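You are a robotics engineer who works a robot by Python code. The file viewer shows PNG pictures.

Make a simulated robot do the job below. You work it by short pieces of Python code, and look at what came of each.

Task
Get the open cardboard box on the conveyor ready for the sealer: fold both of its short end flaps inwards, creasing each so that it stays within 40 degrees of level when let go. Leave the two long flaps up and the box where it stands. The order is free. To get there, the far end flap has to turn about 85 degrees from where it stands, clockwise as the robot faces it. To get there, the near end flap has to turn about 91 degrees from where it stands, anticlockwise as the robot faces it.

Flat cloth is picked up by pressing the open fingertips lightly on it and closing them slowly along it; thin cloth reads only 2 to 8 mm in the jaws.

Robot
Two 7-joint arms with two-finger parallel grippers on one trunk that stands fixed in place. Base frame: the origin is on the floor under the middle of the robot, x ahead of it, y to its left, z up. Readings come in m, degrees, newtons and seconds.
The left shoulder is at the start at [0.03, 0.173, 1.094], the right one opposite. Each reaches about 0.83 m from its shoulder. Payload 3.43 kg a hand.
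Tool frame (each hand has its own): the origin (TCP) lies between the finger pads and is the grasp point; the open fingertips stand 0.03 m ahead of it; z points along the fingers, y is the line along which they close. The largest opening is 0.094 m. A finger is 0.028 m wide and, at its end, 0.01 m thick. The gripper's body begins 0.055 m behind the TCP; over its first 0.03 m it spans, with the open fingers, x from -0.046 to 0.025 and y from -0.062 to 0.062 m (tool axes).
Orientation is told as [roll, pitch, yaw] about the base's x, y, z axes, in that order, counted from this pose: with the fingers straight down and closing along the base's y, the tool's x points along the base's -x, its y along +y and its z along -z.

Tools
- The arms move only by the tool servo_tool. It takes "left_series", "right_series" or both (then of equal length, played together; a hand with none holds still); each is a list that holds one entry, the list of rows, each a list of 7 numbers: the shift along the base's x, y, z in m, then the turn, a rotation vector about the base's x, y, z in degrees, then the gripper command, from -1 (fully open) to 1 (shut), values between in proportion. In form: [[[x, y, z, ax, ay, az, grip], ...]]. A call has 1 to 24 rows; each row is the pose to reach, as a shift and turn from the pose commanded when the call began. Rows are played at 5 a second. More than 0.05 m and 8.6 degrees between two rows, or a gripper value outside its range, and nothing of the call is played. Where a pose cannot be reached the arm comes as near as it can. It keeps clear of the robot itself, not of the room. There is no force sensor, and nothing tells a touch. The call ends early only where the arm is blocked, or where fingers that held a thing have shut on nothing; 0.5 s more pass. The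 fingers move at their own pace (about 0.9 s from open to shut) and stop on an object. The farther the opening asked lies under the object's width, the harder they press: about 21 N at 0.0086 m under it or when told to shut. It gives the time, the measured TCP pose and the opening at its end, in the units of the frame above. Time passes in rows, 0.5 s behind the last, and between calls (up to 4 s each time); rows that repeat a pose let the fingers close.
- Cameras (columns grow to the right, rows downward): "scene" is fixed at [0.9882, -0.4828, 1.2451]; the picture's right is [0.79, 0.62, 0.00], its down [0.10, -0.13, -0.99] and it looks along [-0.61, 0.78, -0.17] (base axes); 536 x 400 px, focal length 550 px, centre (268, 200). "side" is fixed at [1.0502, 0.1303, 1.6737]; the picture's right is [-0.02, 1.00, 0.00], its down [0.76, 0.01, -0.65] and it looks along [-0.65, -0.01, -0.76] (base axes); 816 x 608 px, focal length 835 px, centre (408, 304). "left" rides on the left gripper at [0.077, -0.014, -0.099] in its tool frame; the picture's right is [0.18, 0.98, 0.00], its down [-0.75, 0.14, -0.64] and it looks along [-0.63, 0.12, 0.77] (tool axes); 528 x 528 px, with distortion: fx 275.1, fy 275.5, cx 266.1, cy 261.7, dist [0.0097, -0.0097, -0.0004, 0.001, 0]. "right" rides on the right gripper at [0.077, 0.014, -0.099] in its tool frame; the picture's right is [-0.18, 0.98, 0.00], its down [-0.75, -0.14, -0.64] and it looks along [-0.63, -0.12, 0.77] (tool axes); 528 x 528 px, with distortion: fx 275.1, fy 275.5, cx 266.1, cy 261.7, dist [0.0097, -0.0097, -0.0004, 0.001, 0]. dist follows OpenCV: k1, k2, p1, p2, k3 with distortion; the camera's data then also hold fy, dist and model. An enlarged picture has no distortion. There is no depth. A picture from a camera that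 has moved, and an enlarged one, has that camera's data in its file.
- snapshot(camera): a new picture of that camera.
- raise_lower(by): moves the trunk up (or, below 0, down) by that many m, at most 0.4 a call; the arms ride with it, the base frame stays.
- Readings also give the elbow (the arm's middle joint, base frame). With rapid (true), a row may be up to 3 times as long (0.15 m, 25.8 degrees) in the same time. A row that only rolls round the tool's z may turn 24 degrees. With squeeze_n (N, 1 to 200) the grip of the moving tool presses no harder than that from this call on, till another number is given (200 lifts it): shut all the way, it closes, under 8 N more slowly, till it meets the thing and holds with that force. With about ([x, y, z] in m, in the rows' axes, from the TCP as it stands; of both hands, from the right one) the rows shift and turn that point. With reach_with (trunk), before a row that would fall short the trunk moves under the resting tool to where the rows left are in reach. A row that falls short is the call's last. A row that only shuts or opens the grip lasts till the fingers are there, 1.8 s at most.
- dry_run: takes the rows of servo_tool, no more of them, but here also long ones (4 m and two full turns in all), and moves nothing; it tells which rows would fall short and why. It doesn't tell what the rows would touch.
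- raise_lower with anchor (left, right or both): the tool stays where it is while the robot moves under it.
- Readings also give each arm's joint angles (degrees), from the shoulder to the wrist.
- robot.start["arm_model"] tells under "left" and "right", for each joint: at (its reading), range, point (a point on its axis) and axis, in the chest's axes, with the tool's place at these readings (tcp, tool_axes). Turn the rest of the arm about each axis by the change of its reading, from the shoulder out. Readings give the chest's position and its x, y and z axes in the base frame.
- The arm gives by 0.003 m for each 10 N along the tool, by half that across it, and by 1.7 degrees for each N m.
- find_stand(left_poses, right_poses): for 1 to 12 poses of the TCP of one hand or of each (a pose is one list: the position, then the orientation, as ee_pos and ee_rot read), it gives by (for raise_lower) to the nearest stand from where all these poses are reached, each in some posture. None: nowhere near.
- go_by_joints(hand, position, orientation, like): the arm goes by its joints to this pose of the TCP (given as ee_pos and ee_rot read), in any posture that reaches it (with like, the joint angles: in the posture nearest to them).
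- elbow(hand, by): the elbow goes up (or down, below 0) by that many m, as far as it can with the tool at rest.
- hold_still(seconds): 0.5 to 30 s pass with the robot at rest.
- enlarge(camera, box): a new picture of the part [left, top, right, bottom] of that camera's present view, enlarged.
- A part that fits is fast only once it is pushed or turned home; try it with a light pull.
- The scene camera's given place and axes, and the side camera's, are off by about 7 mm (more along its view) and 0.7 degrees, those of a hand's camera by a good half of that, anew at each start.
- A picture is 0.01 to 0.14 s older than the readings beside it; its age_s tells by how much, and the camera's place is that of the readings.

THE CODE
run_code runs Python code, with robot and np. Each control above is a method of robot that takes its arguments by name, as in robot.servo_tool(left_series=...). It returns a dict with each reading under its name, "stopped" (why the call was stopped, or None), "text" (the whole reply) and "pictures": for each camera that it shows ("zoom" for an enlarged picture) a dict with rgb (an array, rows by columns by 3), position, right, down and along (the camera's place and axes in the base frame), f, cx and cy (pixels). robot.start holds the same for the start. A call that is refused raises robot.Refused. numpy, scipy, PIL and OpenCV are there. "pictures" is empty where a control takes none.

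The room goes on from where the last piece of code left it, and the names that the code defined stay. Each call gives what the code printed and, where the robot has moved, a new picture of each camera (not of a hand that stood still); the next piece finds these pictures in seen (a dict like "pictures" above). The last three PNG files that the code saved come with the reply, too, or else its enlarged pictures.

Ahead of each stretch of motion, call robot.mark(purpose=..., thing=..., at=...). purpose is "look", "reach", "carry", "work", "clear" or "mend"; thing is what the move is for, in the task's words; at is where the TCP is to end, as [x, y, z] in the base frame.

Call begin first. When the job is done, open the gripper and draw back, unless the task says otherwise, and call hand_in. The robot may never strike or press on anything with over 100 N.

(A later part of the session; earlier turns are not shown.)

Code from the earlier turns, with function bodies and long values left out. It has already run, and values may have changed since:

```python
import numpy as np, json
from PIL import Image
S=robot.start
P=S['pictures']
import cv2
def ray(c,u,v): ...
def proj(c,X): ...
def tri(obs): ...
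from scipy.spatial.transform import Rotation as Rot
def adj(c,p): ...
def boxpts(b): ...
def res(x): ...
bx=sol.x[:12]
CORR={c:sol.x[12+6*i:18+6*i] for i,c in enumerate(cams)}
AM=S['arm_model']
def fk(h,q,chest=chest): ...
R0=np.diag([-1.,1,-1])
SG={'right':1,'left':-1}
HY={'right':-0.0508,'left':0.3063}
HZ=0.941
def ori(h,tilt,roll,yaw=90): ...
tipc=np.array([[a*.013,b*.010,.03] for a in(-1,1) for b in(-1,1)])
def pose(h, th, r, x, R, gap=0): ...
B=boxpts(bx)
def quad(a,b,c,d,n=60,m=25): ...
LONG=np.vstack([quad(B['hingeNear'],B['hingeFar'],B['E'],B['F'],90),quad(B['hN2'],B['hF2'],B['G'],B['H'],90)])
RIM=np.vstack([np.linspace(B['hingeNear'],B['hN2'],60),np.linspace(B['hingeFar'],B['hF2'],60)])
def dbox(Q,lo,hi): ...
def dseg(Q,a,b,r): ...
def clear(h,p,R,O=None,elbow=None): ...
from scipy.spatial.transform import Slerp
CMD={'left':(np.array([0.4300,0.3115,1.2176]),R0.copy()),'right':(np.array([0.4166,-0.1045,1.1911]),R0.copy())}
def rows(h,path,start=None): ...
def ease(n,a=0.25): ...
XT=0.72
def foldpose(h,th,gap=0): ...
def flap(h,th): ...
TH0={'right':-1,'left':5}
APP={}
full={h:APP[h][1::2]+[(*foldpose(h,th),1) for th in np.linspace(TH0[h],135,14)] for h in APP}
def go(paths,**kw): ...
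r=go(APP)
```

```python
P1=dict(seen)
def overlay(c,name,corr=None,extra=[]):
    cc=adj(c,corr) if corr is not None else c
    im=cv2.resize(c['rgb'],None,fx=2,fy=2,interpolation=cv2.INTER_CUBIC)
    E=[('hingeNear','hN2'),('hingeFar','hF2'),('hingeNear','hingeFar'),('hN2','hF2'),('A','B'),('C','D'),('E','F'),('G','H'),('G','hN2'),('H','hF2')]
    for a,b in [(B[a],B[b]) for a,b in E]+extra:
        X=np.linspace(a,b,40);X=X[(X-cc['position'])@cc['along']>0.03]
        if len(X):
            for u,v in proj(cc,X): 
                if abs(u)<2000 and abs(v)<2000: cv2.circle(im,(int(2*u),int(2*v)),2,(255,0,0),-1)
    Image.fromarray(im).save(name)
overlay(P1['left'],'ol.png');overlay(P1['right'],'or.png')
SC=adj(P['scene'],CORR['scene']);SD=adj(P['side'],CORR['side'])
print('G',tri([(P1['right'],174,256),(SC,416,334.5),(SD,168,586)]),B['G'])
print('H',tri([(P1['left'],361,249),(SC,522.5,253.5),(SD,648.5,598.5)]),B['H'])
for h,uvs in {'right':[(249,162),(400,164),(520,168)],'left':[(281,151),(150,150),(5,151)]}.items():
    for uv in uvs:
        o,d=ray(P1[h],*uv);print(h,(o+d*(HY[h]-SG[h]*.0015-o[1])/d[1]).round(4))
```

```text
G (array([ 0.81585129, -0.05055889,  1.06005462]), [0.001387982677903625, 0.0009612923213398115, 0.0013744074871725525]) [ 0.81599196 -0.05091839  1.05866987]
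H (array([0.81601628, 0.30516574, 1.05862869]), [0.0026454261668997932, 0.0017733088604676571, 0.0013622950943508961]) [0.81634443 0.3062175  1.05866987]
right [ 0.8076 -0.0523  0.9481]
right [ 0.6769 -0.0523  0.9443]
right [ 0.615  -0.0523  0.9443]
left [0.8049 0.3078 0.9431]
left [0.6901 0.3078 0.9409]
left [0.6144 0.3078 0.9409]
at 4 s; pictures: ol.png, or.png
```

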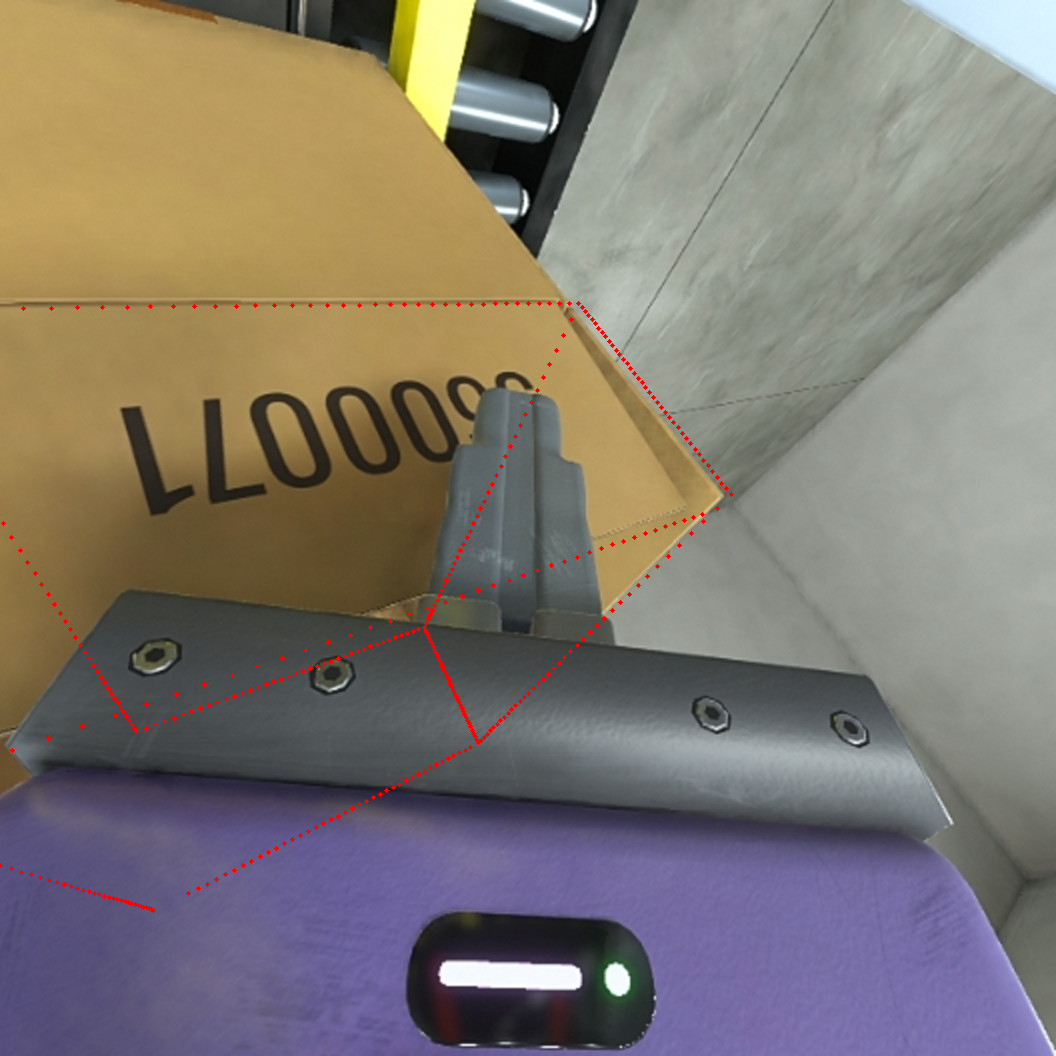

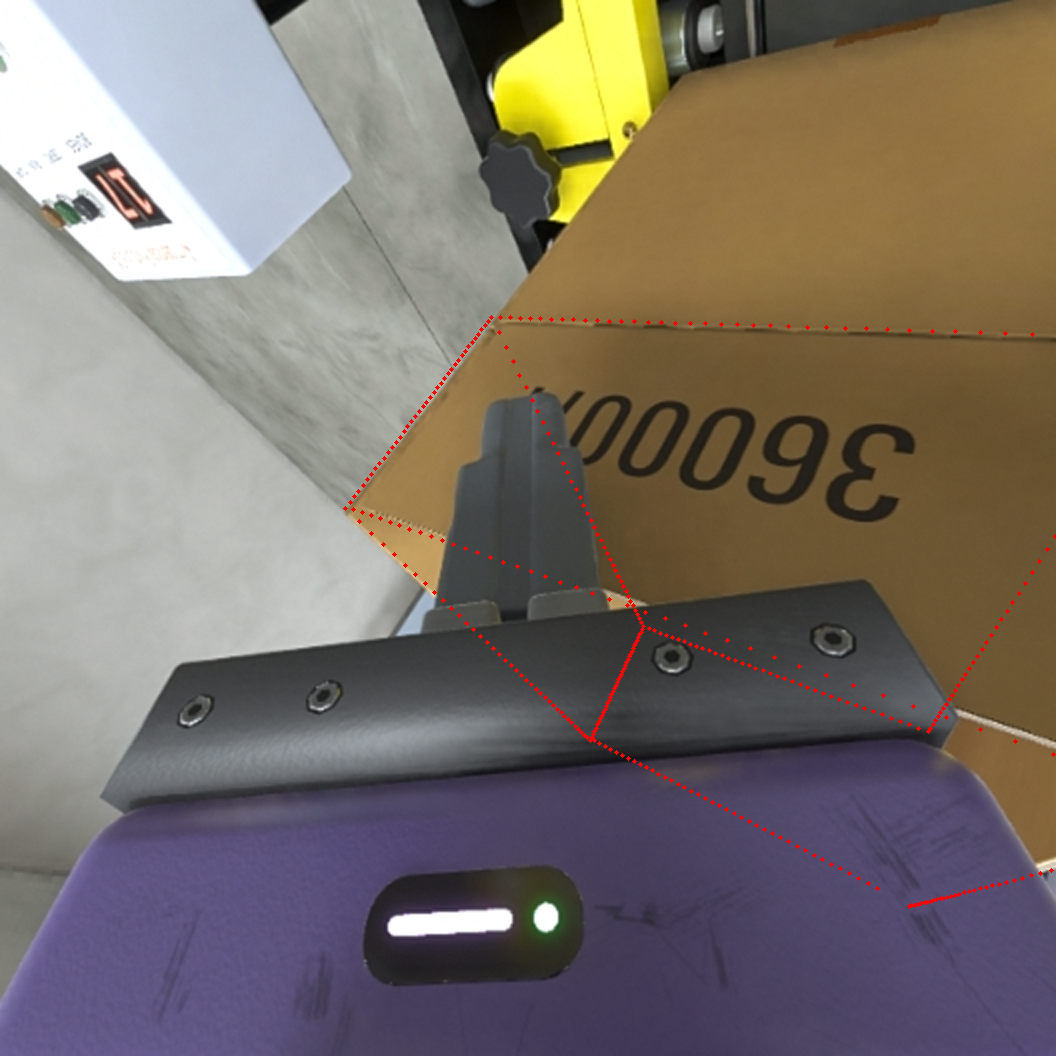

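```python
END=125
FOLD={}
for h in ['left','right']:
    path=[]
    for s in ease(22,.18):
        a=-12+s*(END+12)          # the first 12 units close the 2 cm gap
        if a<0: path.append((*foldpose(h,TH0[h],.02*-a/12),1))
        else: path.append((*foldpose(h,TH0[h]+(END-TH0[h])*a/END),1))
    FOLD[h]=path
d=robot.dry_run(left_series=[rows('left',FOLD['left'])],right_series=[rows('right',FOLD['right'])]);print(d['text'])
if 'every row is in reach' in d['text']:
    robot.mark(purpose='work',thing='both short end flaps',at=[float(v) for v in FOLD['right'][-1][0]])
    r=go(FOLD)
```

```text
every row is in reach
t: 8.4
left_ee_pos: [0.7063, 0.2461, 0.9424]
left_ee_rot: [25.2, -7.3, -83.2]
left_gripper_width: 0.0
left_joint angles: [10.6, 61.3, 9.6, 48.5, -27.2, 44.9, -79.1]
left_elbow: [0.3261, 0.2628, 1.1929]
right_ee_pos: [0.7071, 0.0072, 0.9411]
right_ee_rot: [-24.3, -13.9, 83.2]
right_gripper_width: 0.0
right_joint angles: [-10.3, 73.1, 11.3, 40.6, -33.7, 46.8, -54.3]
right_elbow: [0.3414, -0.1311, 1.1725]
left joints allow a turn about the tool's z of: [100.0, -280.0]
right joints allow a turn about the tool's z of: [250.0, -120.0]
trunk travel left (down, up): [-0.211, 0.199]
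chest position: [-0.0014, 0.0003, 1.0948]
chest axes: [[1.0, 0.0, 0.0], [0.0, 1.0, 0.0001], [0.0, -0.0001, 1.0]]
left aim [0.707  0.2473 0.9414] [ 25.1  -7.1 -83.1]
right aim [0.707  0.0055 0.9416] [-24.3 -13.6  83. ]
at 8 s; pictures: scene, right, left, side
```

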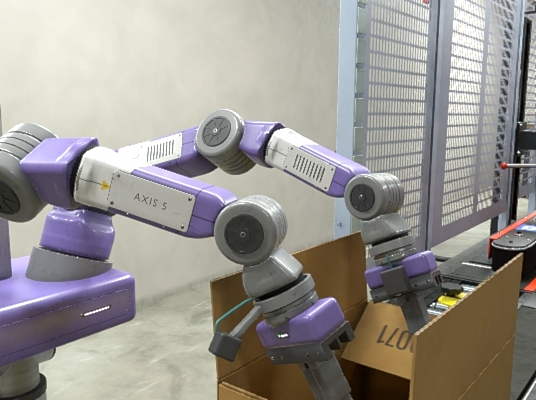

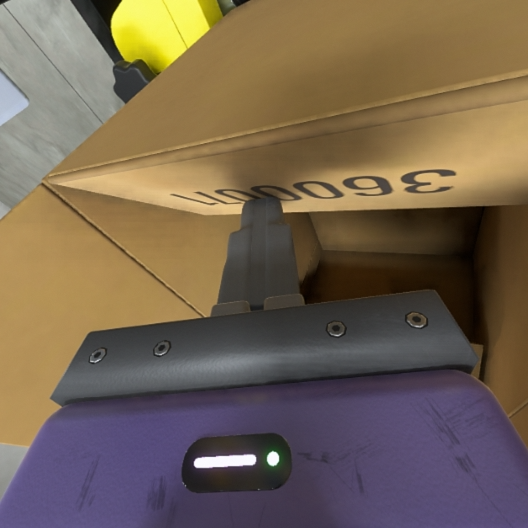

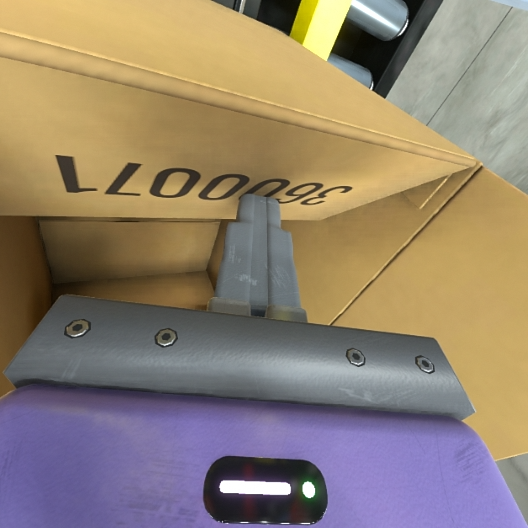

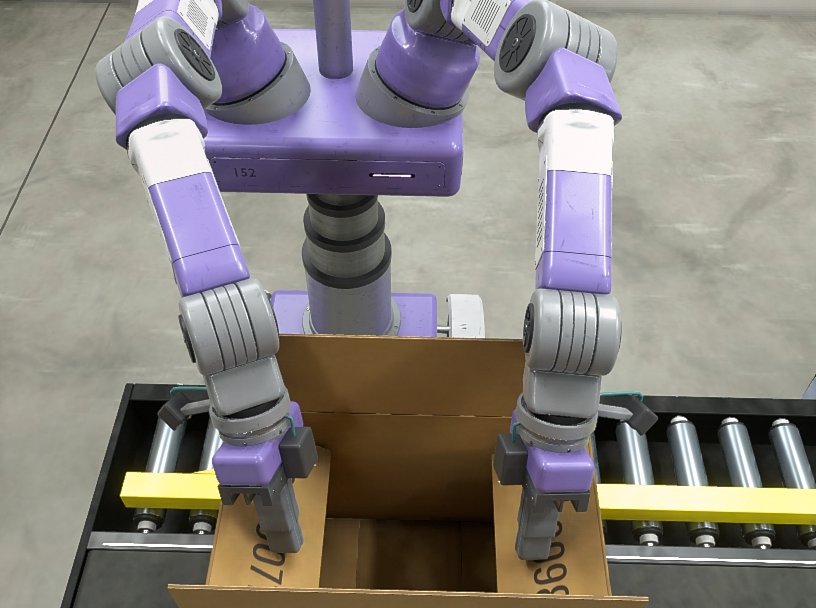

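```python
def ang(h,cam,uv,x=.5946):
    th=np.arange(0,170,.25);t=np.radians(th)
    X=np.stack([np.full_like(t,x),HY[h]+SG[h]*.117*np.sin(t),.942+.117*np.cos(t)],1)
    e=np.linalg.norm(proj(cam,X)-uv,axis=1);return th[e.argmin()],e.min().round(1)
print(ang('right',SD,(330,451)),ang('left',SD,(491,455)),ang('left',SC,(342,357)))
UP={}
for h in ['left','right']:
    p0,Rs=CMD[h];R3=ori(h,32,12,83);p3=np.array([.66,HY[h]+SG[h]*.02,1.125])
    p1=p0+[0,SG[h]*.012,.07];p2=p3+[.03,SG[h]*.025,-.05]
    sl=Slerp([0,1],Rot.from_matrix([Rs,R3]))
    UP[h]=[((1-s)**3*p0+3*(1-s)**2*s*p1+3*(1-s)*s*s*p2+s**3*p3,sl(s).as_matrix(),1) for s in np.clip(ease(12,.35),0,1)]
    print([(round(float(min(clear(h,p,R)[0].values())),3),round(float(clear(h,p,R)[1]),3)) for p,R,g in UP[h]])
print(robot.dry_run(left_series=[rows('left',UP['left'])],right_series=[rows('right',UP['right'])])['text'])
```

```text
(np.float64(127.5), np.float64(5.7)) (np.float64(125.75), np.float64(3.5)) (np.float64(122.0), np.float64(2.7))
[(0.027, 0.595), (0.027, 0.594), (0.028, 0.593), (0.027, 0.592), (0.03, 0.59), (0.035, 0.588), (0.04, 0.586), (0.049, 0.584), (0.06, 0.582), (0.07, 0.58), (0.076, 0.579), (0.078, 0.578)]
[(0.027, 0.606), (0.027, 0.606), (0.028, 0.605), (0.027, 0.603), (0.029, 0.6), (0.035, 0.596), (0.039, 0.59), (0.048, 0.583), (0.06, 0.577), (0.07, 0.573), (0.076, 0.57), (0.078, 0.569)]
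every row is in reach
at 8 s; pictures: scene, side
```

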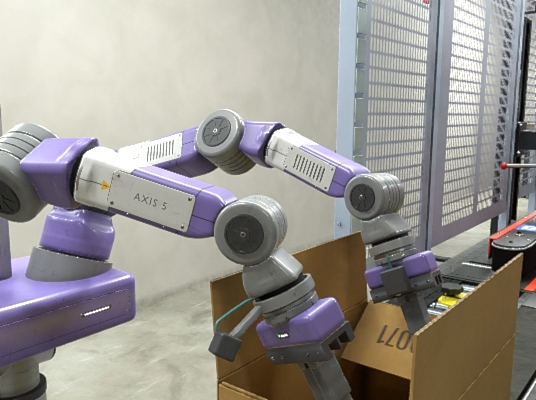

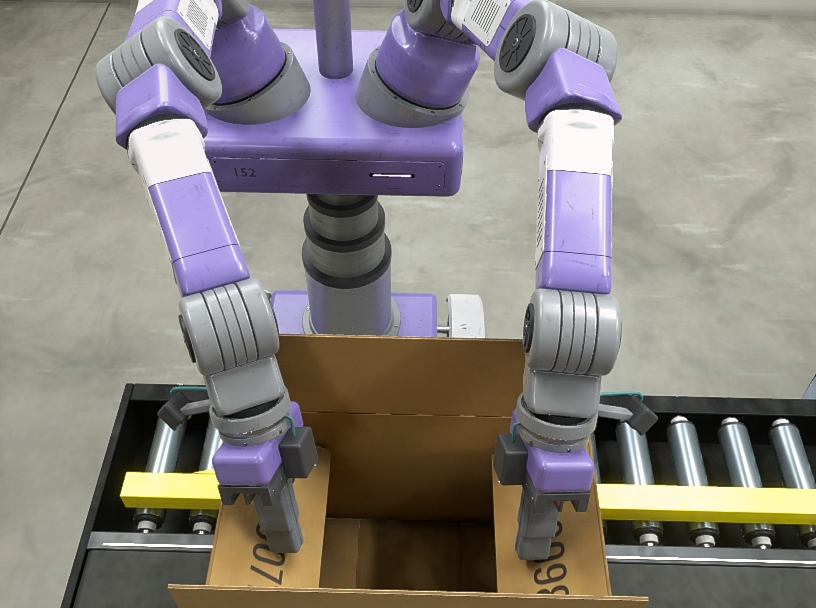

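```python
for h in ['left','right']:
    p0,Rs=CMD[h];R3=ori(h,32,10,83);p3=np.array([.61,HY[h]-SG[h]*.01,1.21])
    p1=p0+[0,SG[h]*.012,.11];p2=p3+[.06,SG[h]*.05,-.07]
    sl=Slerp([0,1],Rot.from_matrix([Rs,R3]))
    UP[h]=[((1-s)**3*p0+3*(1-s)**2*s*p1+3*(1-s)*s*s*p2+s**3*p3,sl(s).as_matrix(),float(np.interp(i,[6,11],[1,-1]))) for i,s in enumerate(np.clip(ease(14,.35),0,1))]
    print([(round(float(p[2]),3),round(float(min(clear(h,p,R)[0].values())),3),round(float(clear(h,p,R)[1]),3)) for p,R,g in UP[h]])
d=robot.dry_run(left_series=[rows('left',UP['left'])],right_series=[rows('right',UP['right'])]);print(d['text'])
if 'every row is in reach' in d['text']:
    robot.mark(purpose='clear',thing='both short end flaps',at=[float(v) for v in UP['right'][-1][0]])
    r=go(UP)
```

```text
[(0.945, 0.027, 0.595), (0.956, 0.028, 0.595), (0.974, 0.028, 0.594), (0.999, 0.028, 0.594), (1.029, 0.035, 0.592), (1.061, 0.042, 0.591), (1.091, 0.056, 0.589), (1.119, 0.078, 0.586), (1.147, 0.094, 0.584), (1.171, 0.1, 0.582), (1.188, 0.107, 0.58), (1.2, 0.115, 0.579), (1.208, 0.12, 0.578), (1.21, 0.122, 0.578)]
[(0.945, 0.027, 0.606), (0.956, 0.028, 0.607), (0.974, 0.028, 0.606), (0.999, 0.028, 0.606), (1.029, 0.035, 0.603), (1.061, 0.042, 0.6), (1.091, 0.055, 0.595), (1.119, 0.078, 0.588), (1.147, 0.095, 0.581), (1.171, 0.1, 0.573), (1.188, 0.107, 0.567), (1.2, 0.115, 0.562), (1.208, 0.12, 0.559), (1.21, 0.122, 0.558)]
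every row is in reach
t: 11.6
left_ee_pos: [0.6109, 0.3152, 1.2084]
left_ee_rot: [30.8, -13.4, -83.9]
left_gripper_width: 0.094
left_joint angles: [17.3, 28.4, 17.3, 57.9, -16.4, 62.2, -86.8]
left_elbow: [0.2068, 0.3091, 1.3311]
right_ee_pos: [0.6105, -0.0609, 1.2085]
right_ee_rot: [-30.7, -13.4, 84.1]
right_gripper_width: 0.0936
right_joint angles: [-13.4, 33.2, 12.0, 66.2, -31.6, 57.3, -52.4]
right_elbow: [0.2259, -0.2072, 1.3481]
left joints allow a turn about the tool's z of: [90.0, -280.0]
right joints allow a turn about the tool's z of: [270.0, -130.0]
trunk travel left (down, up): [-0.211, 0.199]
chest position: [-0.0014, 0.0004, 1.0948]
chest axes: [[1.0, 0.0, 0.0], [0.0, 1.0, 0.0], [0.0, 0.0, 1.0]]
left aim [0.61   0.3163 1.21  ] [ 30.7 -13.6 -83.9]
right aim [ 0.61   -0.0608  1.21  ] [-30.7 -13.6  83.9]
at 12 s; pictures: scene, right, left, side
```

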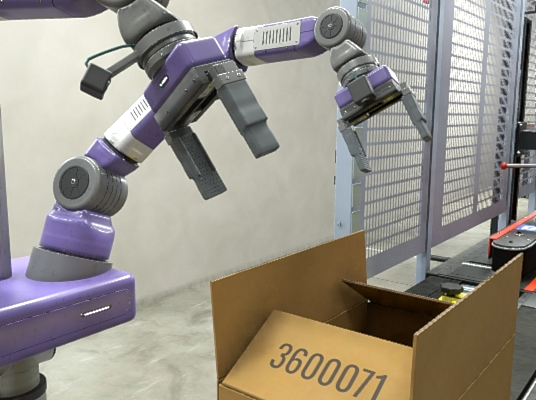

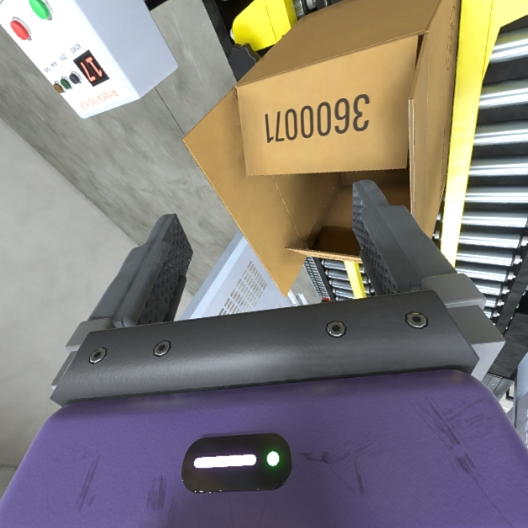

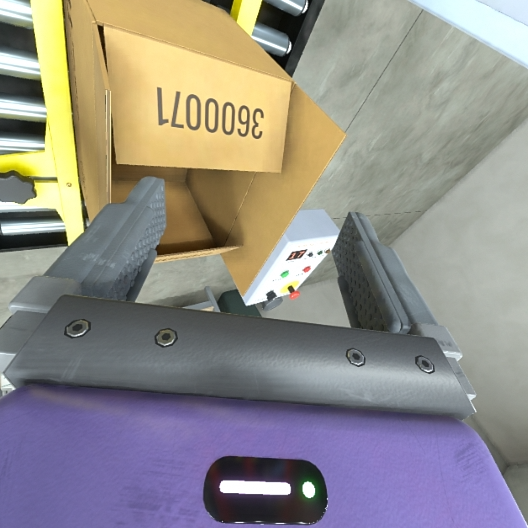

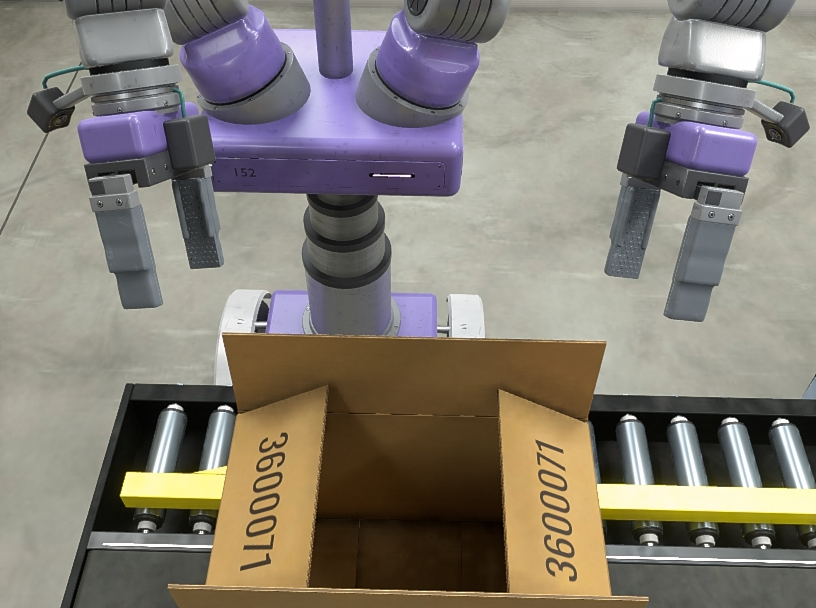

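```python
P2=dict(seen)
print('near',ang('right',SD,(328,386)),ang('right',SC,(274,310)),ang('right',P2['right'],(246,175),.809),ang('right',P2['left'],(243,247),.809))
print('far',ang('left',SD,(499,390)),ang('left',SC,(342,280)),ang('left',P2['left'],(281,172),.809),ang('left',P2['left'],(116,164)),ang('left',P2['right'],(285,248),.809))
for h,o in {'right':[(SD,328,386),(SC,274,310)],'left':[(SD,499,390),(SC,342,280),(P2['left'],116,164)]}.items():
    X,e=tri(o);print(h,X.round(4),np.round(e,4),'above level',np.degrees(np.arctan2(X[2]-.942,abs(X[1]-HY[h]))).round(1))
z1=robot.enlarge(camera='scene',box=[200,220,440,400]);print(z1['text'])
z2=robot.enlarge(camera='side',box=[200,320,620,608])
```

```text
near (np.float64(56.25), np.float64(1.7)) (np.float64(58.0), np.float64(3.3)) (np.float64(58.0), np.float64(1.2)) (np.float64(57.75), np.float64(5.9))
far (np.float64(56.25), np.float64(2.4)) (np.float64(58.5), np.float64(0.7)) (np.float64(64.25), np.float64(2.3)) (np.float64(72.25), np.float64(3.2)) (np.float64(56.5), np.float64(2.8))
right [0.5928 0.045  1.0027] [0.0005 0.0005] above level 32.3
left [0.5906 0.211  1.0007] [0.0015 0.0022 0.0035] above level 31.6
2.22 times; it has an f, cx and cy of its own
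at 12 s; pictures: 017_zoom.png, 018_zoom.png
```

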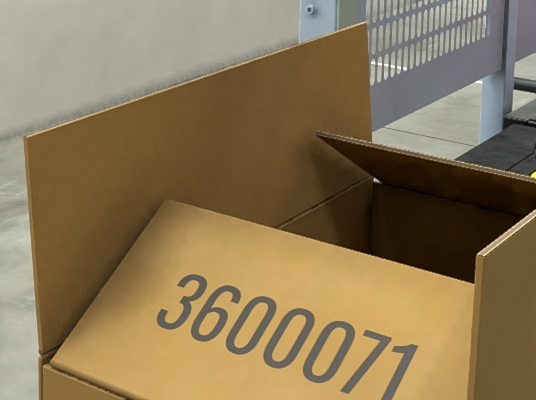

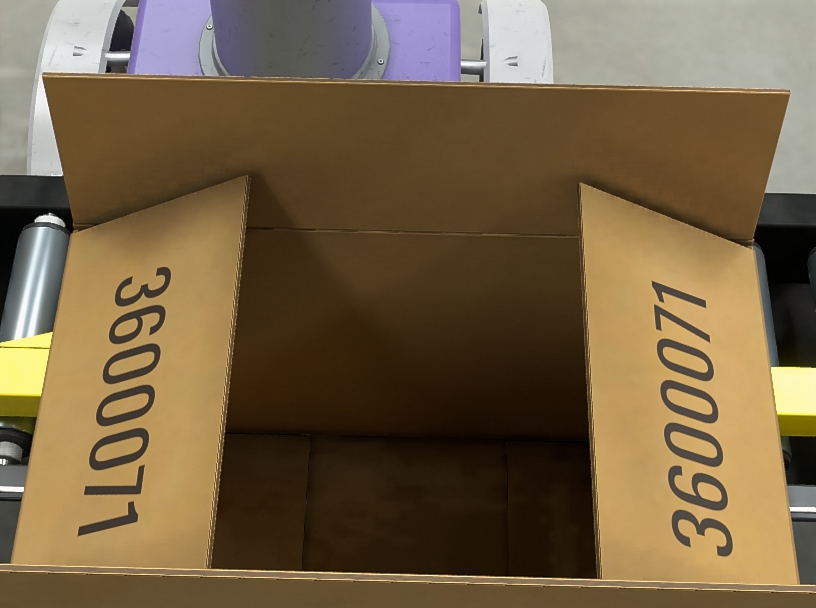

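```python
r=robot.hold_still(seconds=4);print(r['t'])
z3=robot.enlarge(camera='scene',box=[200,220,440,400])
z4=robot.enlarge(camera='side',box=[200,320,620,608])
def track(a,b,p):
    g=lambda z:cv2.cvtColor(z['pictures']['zoom']['rgb'],cv2.COLOR_RGB2GRAY)
    p=np.float32(p).reshape(-1,1,2);q,st,_=cv2.calcOpticalFlowPyrLK(g(a),g(b),p,None,winSize=(31,31));return (q-p)[:,0].round(2)
print(track(z1,z3,[(166,200),(317,132),(190,290),(25,136)]))
print(track(z2,z4,[(247,177),(581,184),(150,285),(670,295),(44,74)]))
```

```text
15.6
[[-0.   -0.  ]
 [ 0.02  0.01]
 [-0.01 -0.  ]
 [-0.01  0.  ]]
[[ 0.02 -0.01]
 [-0.   -0.  ]
 [ 0.   -0.  ]
 [ 0.   -0.  ]
 [-0.   -0.  ]]
at 16 s; pictures: scene, side, 020_zoom.png, 021_zoom.png
```

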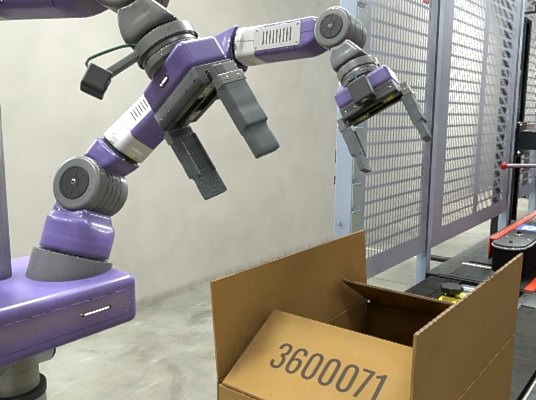

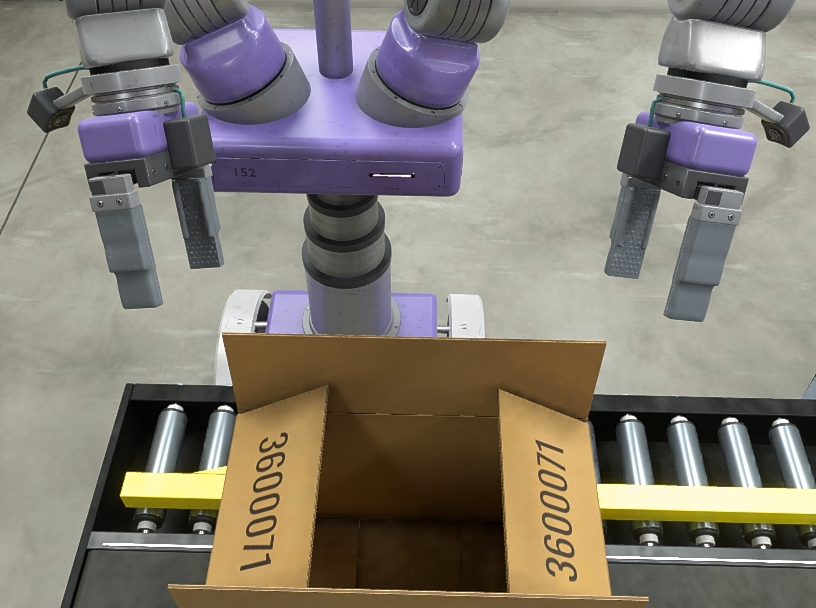

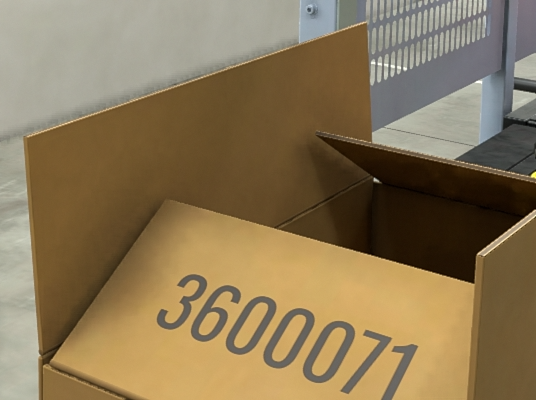

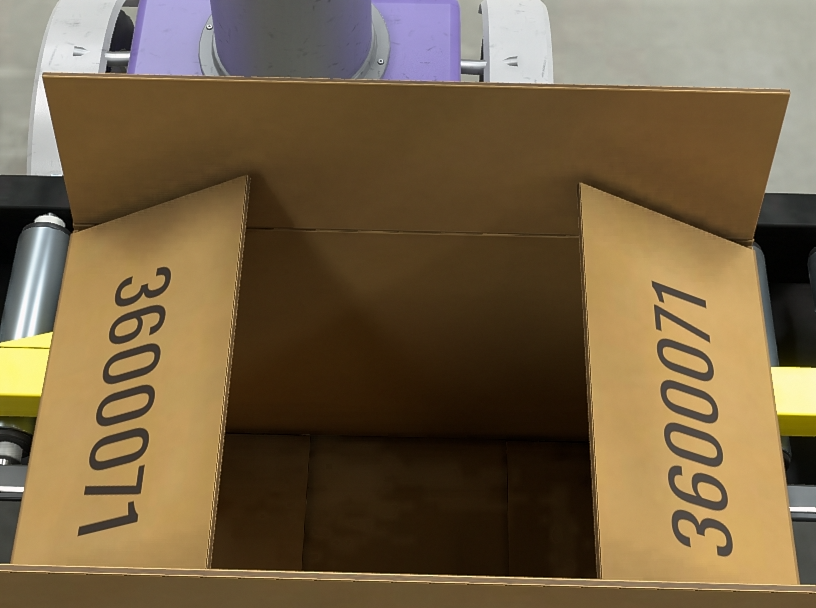

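```python
a=adj(z3['pictures']['zoom'],CORR['scene']);b=adj(z4['pictures']['zoom'],CORR['side'])
for n,c,p,q in [('near scene',a,(49,364),(166,200)),('far scene',a,(372,176),(317,133)),('near side',b,(75,233),(247,177)),('far side',b,(752,247),(581,184))]:
    nn=np.cross(ray(c,*p)[1],ray(c,*q)[1]);d=np.cross(nn,[1,0,0]);print(n,np.degrees(np.arctan(abs(d[2]/d[1]))).round(1))
```

```text
near scene 31.0
far scene 32.7
near side 30.4
far side 30.2
at 16 s; pictures: none, as the robot has not moved
```

Request:
hand_in()

```text
Handed in.
```

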